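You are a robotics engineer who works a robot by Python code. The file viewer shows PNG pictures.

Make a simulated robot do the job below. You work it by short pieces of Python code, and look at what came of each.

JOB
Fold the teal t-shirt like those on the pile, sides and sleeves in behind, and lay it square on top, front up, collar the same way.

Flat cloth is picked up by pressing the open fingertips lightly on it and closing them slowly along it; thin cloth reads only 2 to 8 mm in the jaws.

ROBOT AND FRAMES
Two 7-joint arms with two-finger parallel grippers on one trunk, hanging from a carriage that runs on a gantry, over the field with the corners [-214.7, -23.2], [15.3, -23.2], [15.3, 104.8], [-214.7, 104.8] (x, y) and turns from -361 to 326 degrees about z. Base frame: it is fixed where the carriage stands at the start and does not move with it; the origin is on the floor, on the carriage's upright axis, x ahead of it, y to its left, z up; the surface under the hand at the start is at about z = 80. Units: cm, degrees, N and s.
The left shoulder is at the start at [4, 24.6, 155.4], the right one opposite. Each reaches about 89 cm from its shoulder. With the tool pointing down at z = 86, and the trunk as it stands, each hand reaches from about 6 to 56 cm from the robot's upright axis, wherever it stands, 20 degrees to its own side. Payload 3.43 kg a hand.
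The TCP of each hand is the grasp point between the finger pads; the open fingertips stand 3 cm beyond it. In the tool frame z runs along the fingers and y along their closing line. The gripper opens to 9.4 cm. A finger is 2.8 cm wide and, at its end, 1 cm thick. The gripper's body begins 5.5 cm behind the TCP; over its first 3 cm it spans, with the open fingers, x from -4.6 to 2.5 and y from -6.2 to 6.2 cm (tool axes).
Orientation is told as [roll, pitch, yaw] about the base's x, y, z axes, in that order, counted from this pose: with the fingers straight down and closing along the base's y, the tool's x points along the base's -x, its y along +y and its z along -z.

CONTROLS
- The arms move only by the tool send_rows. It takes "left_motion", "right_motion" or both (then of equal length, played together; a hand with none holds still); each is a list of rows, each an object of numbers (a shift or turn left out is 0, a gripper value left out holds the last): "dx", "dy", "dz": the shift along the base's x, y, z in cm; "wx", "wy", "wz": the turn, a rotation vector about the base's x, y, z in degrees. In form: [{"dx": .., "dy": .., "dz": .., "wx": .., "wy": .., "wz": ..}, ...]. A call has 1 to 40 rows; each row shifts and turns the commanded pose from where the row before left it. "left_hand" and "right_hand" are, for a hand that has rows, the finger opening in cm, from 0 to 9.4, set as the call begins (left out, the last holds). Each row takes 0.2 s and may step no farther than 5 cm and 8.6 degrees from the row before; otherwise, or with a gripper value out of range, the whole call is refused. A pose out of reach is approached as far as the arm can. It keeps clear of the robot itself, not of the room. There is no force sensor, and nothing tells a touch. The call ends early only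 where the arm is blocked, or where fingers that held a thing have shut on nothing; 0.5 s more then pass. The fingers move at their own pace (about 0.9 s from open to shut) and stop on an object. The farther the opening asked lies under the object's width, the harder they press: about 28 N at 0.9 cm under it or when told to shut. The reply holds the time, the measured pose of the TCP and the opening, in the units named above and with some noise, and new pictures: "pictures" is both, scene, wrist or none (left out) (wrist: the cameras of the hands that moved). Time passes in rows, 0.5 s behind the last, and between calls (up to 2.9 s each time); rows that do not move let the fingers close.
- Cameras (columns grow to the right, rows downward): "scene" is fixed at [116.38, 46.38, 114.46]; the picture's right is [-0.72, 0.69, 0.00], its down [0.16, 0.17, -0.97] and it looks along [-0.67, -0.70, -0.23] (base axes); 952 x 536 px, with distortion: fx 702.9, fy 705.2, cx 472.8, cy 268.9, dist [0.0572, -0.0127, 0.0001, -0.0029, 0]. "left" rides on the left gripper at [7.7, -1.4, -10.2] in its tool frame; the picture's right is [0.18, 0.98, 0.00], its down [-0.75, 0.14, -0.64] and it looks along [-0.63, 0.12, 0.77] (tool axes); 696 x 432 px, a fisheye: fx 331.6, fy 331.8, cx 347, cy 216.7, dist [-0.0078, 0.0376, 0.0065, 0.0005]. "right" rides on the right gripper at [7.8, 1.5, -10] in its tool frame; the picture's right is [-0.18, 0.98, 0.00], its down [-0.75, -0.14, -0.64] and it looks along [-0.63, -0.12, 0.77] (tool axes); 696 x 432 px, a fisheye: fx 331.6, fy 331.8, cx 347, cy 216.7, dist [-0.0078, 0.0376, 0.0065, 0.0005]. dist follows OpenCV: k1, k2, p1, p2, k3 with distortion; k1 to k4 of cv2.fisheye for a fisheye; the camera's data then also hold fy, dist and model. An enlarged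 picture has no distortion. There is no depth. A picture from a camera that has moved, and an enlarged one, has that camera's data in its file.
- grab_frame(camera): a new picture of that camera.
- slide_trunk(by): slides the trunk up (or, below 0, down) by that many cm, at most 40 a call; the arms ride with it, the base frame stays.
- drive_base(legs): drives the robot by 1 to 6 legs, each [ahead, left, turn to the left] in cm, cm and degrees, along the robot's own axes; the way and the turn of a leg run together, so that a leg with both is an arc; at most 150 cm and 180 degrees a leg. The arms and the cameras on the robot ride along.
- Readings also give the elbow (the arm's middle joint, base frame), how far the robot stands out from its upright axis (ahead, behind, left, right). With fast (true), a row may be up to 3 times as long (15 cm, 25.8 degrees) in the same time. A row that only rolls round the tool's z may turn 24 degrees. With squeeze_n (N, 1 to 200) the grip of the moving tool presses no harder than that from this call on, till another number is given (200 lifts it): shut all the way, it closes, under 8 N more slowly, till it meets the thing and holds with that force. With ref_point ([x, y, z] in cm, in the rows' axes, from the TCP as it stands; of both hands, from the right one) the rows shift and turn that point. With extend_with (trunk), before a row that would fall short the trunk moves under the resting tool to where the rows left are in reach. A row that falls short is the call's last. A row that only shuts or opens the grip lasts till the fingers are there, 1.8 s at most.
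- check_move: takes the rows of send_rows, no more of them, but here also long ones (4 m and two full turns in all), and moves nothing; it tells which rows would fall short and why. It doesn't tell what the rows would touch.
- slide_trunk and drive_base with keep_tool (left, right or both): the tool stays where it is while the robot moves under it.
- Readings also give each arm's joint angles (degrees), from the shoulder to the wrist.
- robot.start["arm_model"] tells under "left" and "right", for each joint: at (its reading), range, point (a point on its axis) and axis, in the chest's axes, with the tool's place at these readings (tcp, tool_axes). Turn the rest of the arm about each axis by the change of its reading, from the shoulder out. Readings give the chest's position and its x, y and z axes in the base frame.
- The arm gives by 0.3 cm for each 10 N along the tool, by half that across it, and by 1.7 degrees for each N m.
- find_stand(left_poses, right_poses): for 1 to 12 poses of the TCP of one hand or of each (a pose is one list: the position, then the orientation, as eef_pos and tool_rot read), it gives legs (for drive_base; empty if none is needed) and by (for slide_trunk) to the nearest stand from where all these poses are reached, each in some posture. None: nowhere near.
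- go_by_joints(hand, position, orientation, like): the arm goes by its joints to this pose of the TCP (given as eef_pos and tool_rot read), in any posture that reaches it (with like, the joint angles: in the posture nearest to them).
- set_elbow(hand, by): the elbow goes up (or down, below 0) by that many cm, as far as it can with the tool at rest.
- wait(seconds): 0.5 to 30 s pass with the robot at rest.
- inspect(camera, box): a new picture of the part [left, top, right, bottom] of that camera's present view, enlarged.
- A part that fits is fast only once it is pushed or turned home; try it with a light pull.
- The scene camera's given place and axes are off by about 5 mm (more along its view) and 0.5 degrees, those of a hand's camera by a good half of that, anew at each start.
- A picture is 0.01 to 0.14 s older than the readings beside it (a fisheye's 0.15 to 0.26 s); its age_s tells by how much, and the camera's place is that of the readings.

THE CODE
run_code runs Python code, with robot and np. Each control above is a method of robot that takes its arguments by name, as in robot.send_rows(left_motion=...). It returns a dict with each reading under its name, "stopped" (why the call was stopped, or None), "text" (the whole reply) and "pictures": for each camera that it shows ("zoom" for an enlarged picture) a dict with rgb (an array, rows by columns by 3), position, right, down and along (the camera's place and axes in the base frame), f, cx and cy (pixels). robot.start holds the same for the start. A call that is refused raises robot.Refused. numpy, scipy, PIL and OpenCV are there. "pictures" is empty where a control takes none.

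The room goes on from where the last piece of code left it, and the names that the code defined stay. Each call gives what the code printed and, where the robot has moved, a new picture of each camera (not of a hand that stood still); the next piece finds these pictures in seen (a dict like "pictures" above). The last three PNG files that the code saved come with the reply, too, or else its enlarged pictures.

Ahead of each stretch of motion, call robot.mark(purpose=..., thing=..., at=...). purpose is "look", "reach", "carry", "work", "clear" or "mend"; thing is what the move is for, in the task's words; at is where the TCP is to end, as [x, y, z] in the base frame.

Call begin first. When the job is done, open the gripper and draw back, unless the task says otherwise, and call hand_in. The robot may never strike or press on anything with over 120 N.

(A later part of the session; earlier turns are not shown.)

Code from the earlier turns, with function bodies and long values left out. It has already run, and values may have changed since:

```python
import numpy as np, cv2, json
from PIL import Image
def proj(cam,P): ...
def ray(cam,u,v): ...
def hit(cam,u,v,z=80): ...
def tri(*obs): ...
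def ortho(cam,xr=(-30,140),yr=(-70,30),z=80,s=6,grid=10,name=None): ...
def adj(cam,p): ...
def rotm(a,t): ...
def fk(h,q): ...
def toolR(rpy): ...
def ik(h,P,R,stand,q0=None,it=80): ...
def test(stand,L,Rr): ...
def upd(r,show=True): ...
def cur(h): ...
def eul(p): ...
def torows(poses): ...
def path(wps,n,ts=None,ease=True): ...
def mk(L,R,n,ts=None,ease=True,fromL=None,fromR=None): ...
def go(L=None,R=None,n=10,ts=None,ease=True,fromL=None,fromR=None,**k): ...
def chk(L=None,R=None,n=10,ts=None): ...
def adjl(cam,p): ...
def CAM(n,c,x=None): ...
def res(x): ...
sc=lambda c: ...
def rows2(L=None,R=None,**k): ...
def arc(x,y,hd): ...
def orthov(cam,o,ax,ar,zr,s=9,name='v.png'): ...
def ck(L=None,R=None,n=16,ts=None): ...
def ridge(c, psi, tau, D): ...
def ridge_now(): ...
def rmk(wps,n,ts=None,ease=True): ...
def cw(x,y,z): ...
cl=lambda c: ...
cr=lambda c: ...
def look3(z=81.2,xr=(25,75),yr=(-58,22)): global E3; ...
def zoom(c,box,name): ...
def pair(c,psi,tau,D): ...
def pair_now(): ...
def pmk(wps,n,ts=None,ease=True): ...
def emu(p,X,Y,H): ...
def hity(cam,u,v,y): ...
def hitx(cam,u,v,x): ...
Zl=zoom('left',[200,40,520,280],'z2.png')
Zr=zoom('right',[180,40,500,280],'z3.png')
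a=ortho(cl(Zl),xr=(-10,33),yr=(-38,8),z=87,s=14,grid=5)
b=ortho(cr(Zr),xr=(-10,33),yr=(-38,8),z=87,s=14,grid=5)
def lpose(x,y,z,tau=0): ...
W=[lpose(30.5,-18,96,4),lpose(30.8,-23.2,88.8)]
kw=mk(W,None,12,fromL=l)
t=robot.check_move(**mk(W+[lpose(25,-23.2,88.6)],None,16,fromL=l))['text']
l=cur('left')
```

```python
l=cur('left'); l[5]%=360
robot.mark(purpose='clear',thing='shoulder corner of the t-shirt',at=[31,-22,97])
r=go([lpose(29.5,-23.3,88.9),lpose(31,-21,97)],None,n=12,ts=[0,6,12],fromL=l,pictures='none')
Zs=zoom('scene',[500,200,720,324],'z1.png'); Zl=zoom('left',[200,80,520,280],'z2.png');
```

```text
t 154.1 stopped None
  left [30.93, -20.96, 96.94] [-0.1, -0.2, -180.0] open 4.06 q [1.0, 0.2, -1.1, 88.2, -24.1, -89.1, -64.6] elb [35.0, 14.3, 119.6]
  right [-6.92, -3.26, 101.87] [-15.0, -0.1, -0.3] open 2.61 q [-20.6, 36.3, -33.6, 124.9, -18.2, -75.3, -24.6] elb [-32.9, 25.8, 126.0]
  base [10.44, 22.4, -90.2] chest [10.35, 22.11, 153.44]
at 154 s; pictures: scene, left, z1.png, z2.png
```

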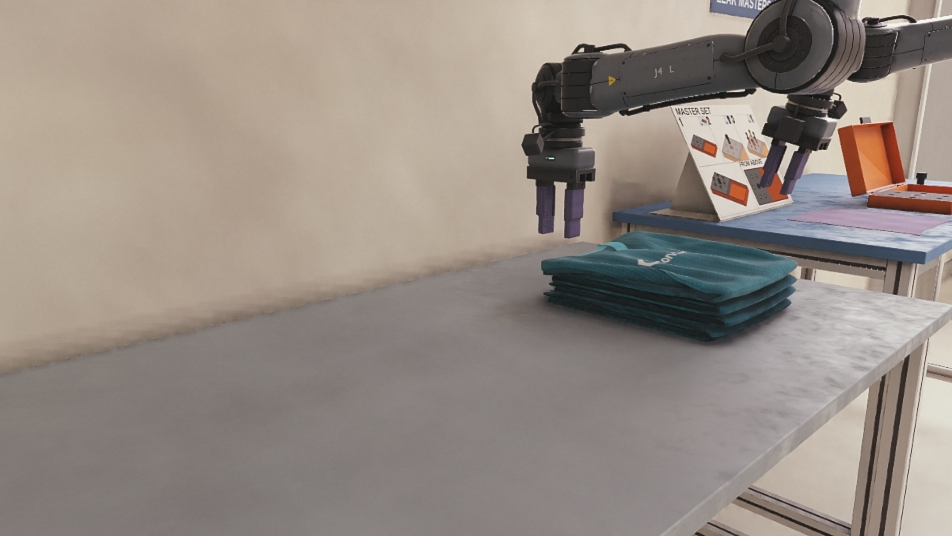

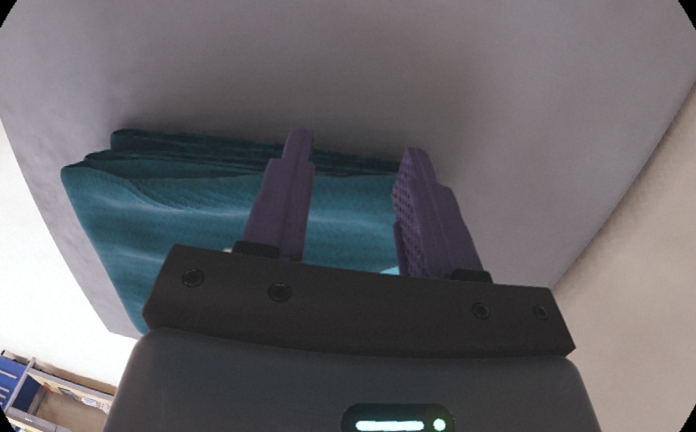

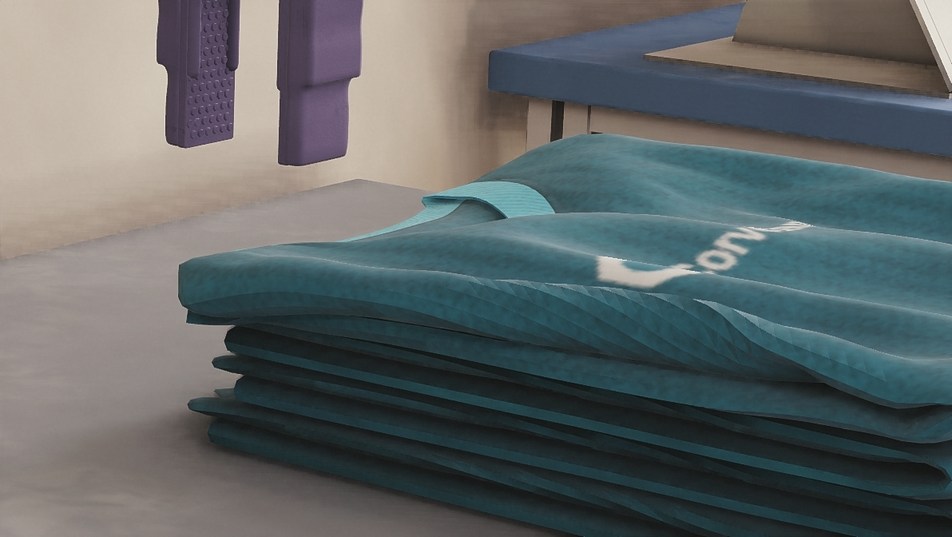

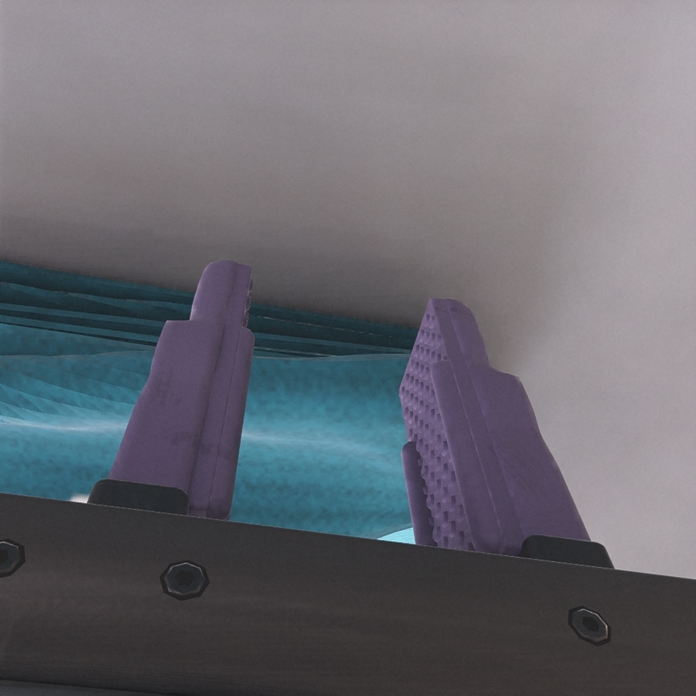

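```python
robot.mark(purpose='clear',thing='pile with the folded t-shirt',at=[31,-12,111])
l=cur('left'); l[5]%=360
kw=mk([lpose(31,-12,111,8)],[[-9,-3,111,-15,0,0]],10,fromL=l); t=robot.check_move(**kw)['text']; print(t)
if 'every row' in t:
    r=upd(robot.send_rows(**kw,left_hand=9.4,right_hand=9.4,pictures='none'))
Zl=robot.inspect(camera='left',box=[180,30,540,290])['pictures']['zoom']; Zr=robot.inspect(camera='right',box=[160,30,520,290])['pictures']['zoom']
a=ortho(cl(Zl),xr=(-10,33),yr=(-38,8),z=87,s=14,grid=5); b=ortho(cr(Zr),xr=(-10,33),yr=(-38,8),z=87,s=14,grid=5)
for im in (a,b):
    pts=np.array([[-3.6,2.4],[23.4,3.1],[24.3,-28.6],[-3.2,-29.8]]); q=np.c_[(pts[:,0]+10)*14,(8-pts[:,1])*14].astype(np.int32); cv2.polylines(im,[q],True,(255,60,60),1)
Image.fromarray(np.hstack([a,b])).save('o1.png')
zoom('scene',[520,220,820,360],'z1.png');
```

```text
every row is in reach
t 156.5 stopped None
  left [31.05, -12.0, 111.05] [7.8, 0.2, -180.0] open 9.4 q [-17.2, -6.2, 1.4, 127.6, -23.5, -103.4, -70.8] elb [31.4, 25.0, 120.3]
  right [-9.04, -2.96, 110.98] [-14.7, 0.1, 0.1] open 9.36 q [-36.2, 7.7, -5.3, 140.3, -31.1, -88.7, -49.9] elb [-18.5, 35.6, 124.5]
  base [10.44, 22.4, -90.2] chest [10.35, 22.12, 153.44]
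at 156 s; pictures: scene, right, left, o1.png, z1.png
```

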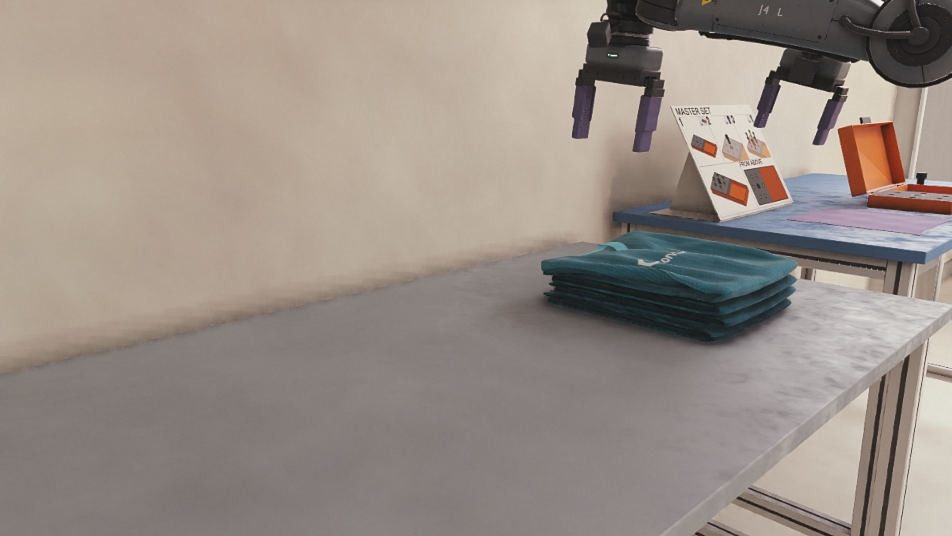

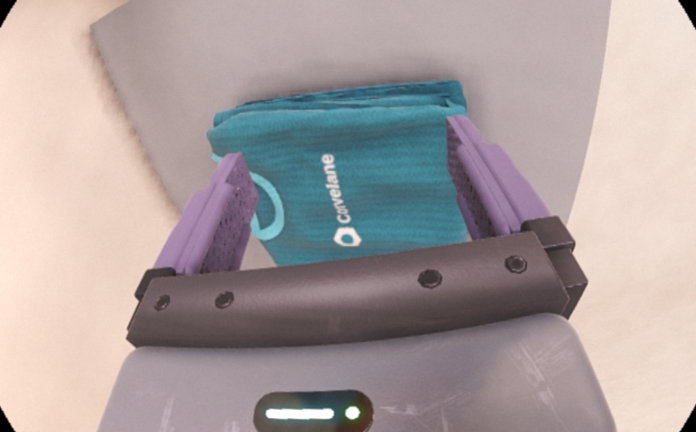

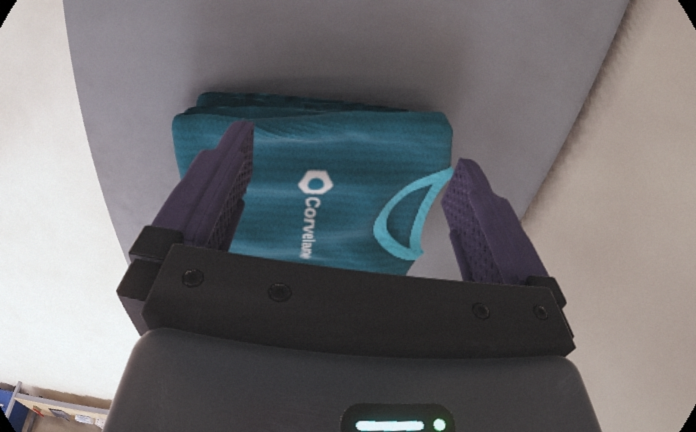

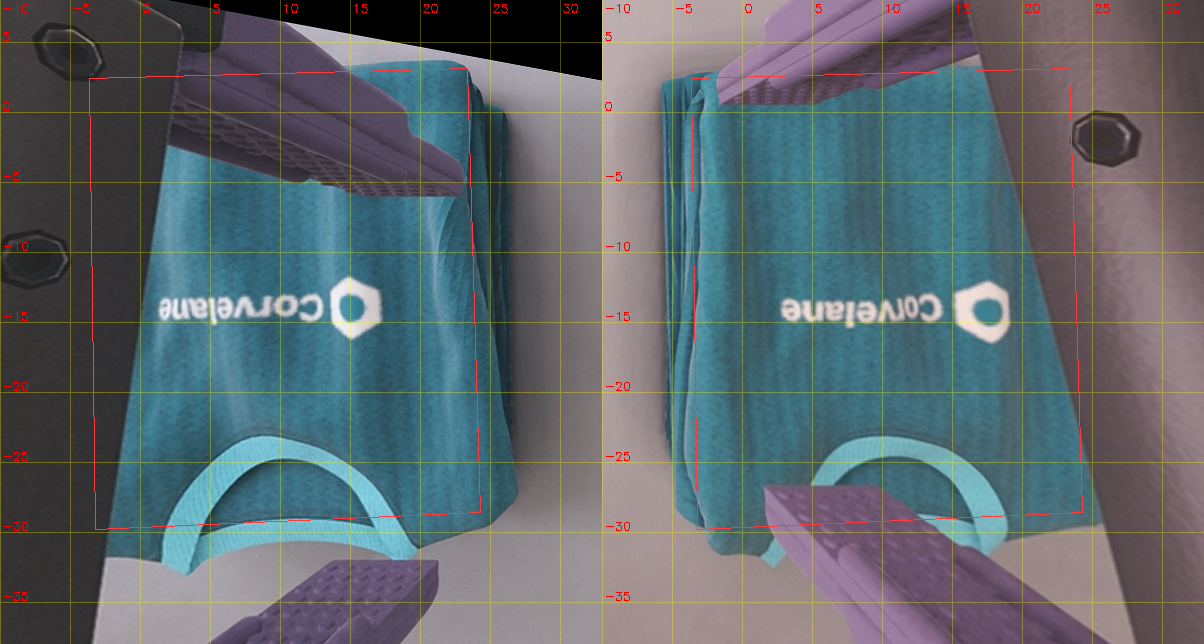

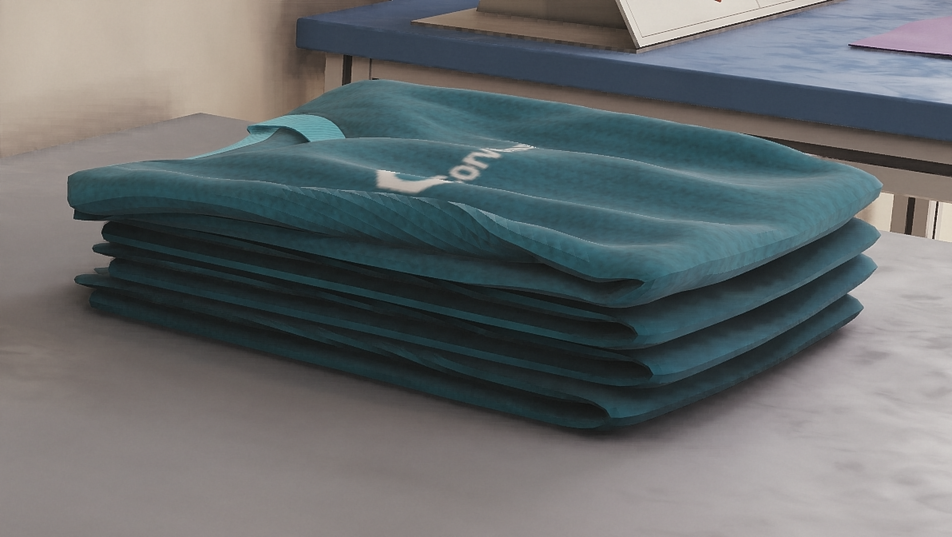

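Request:
hand_in()

```text
Handed in.
```

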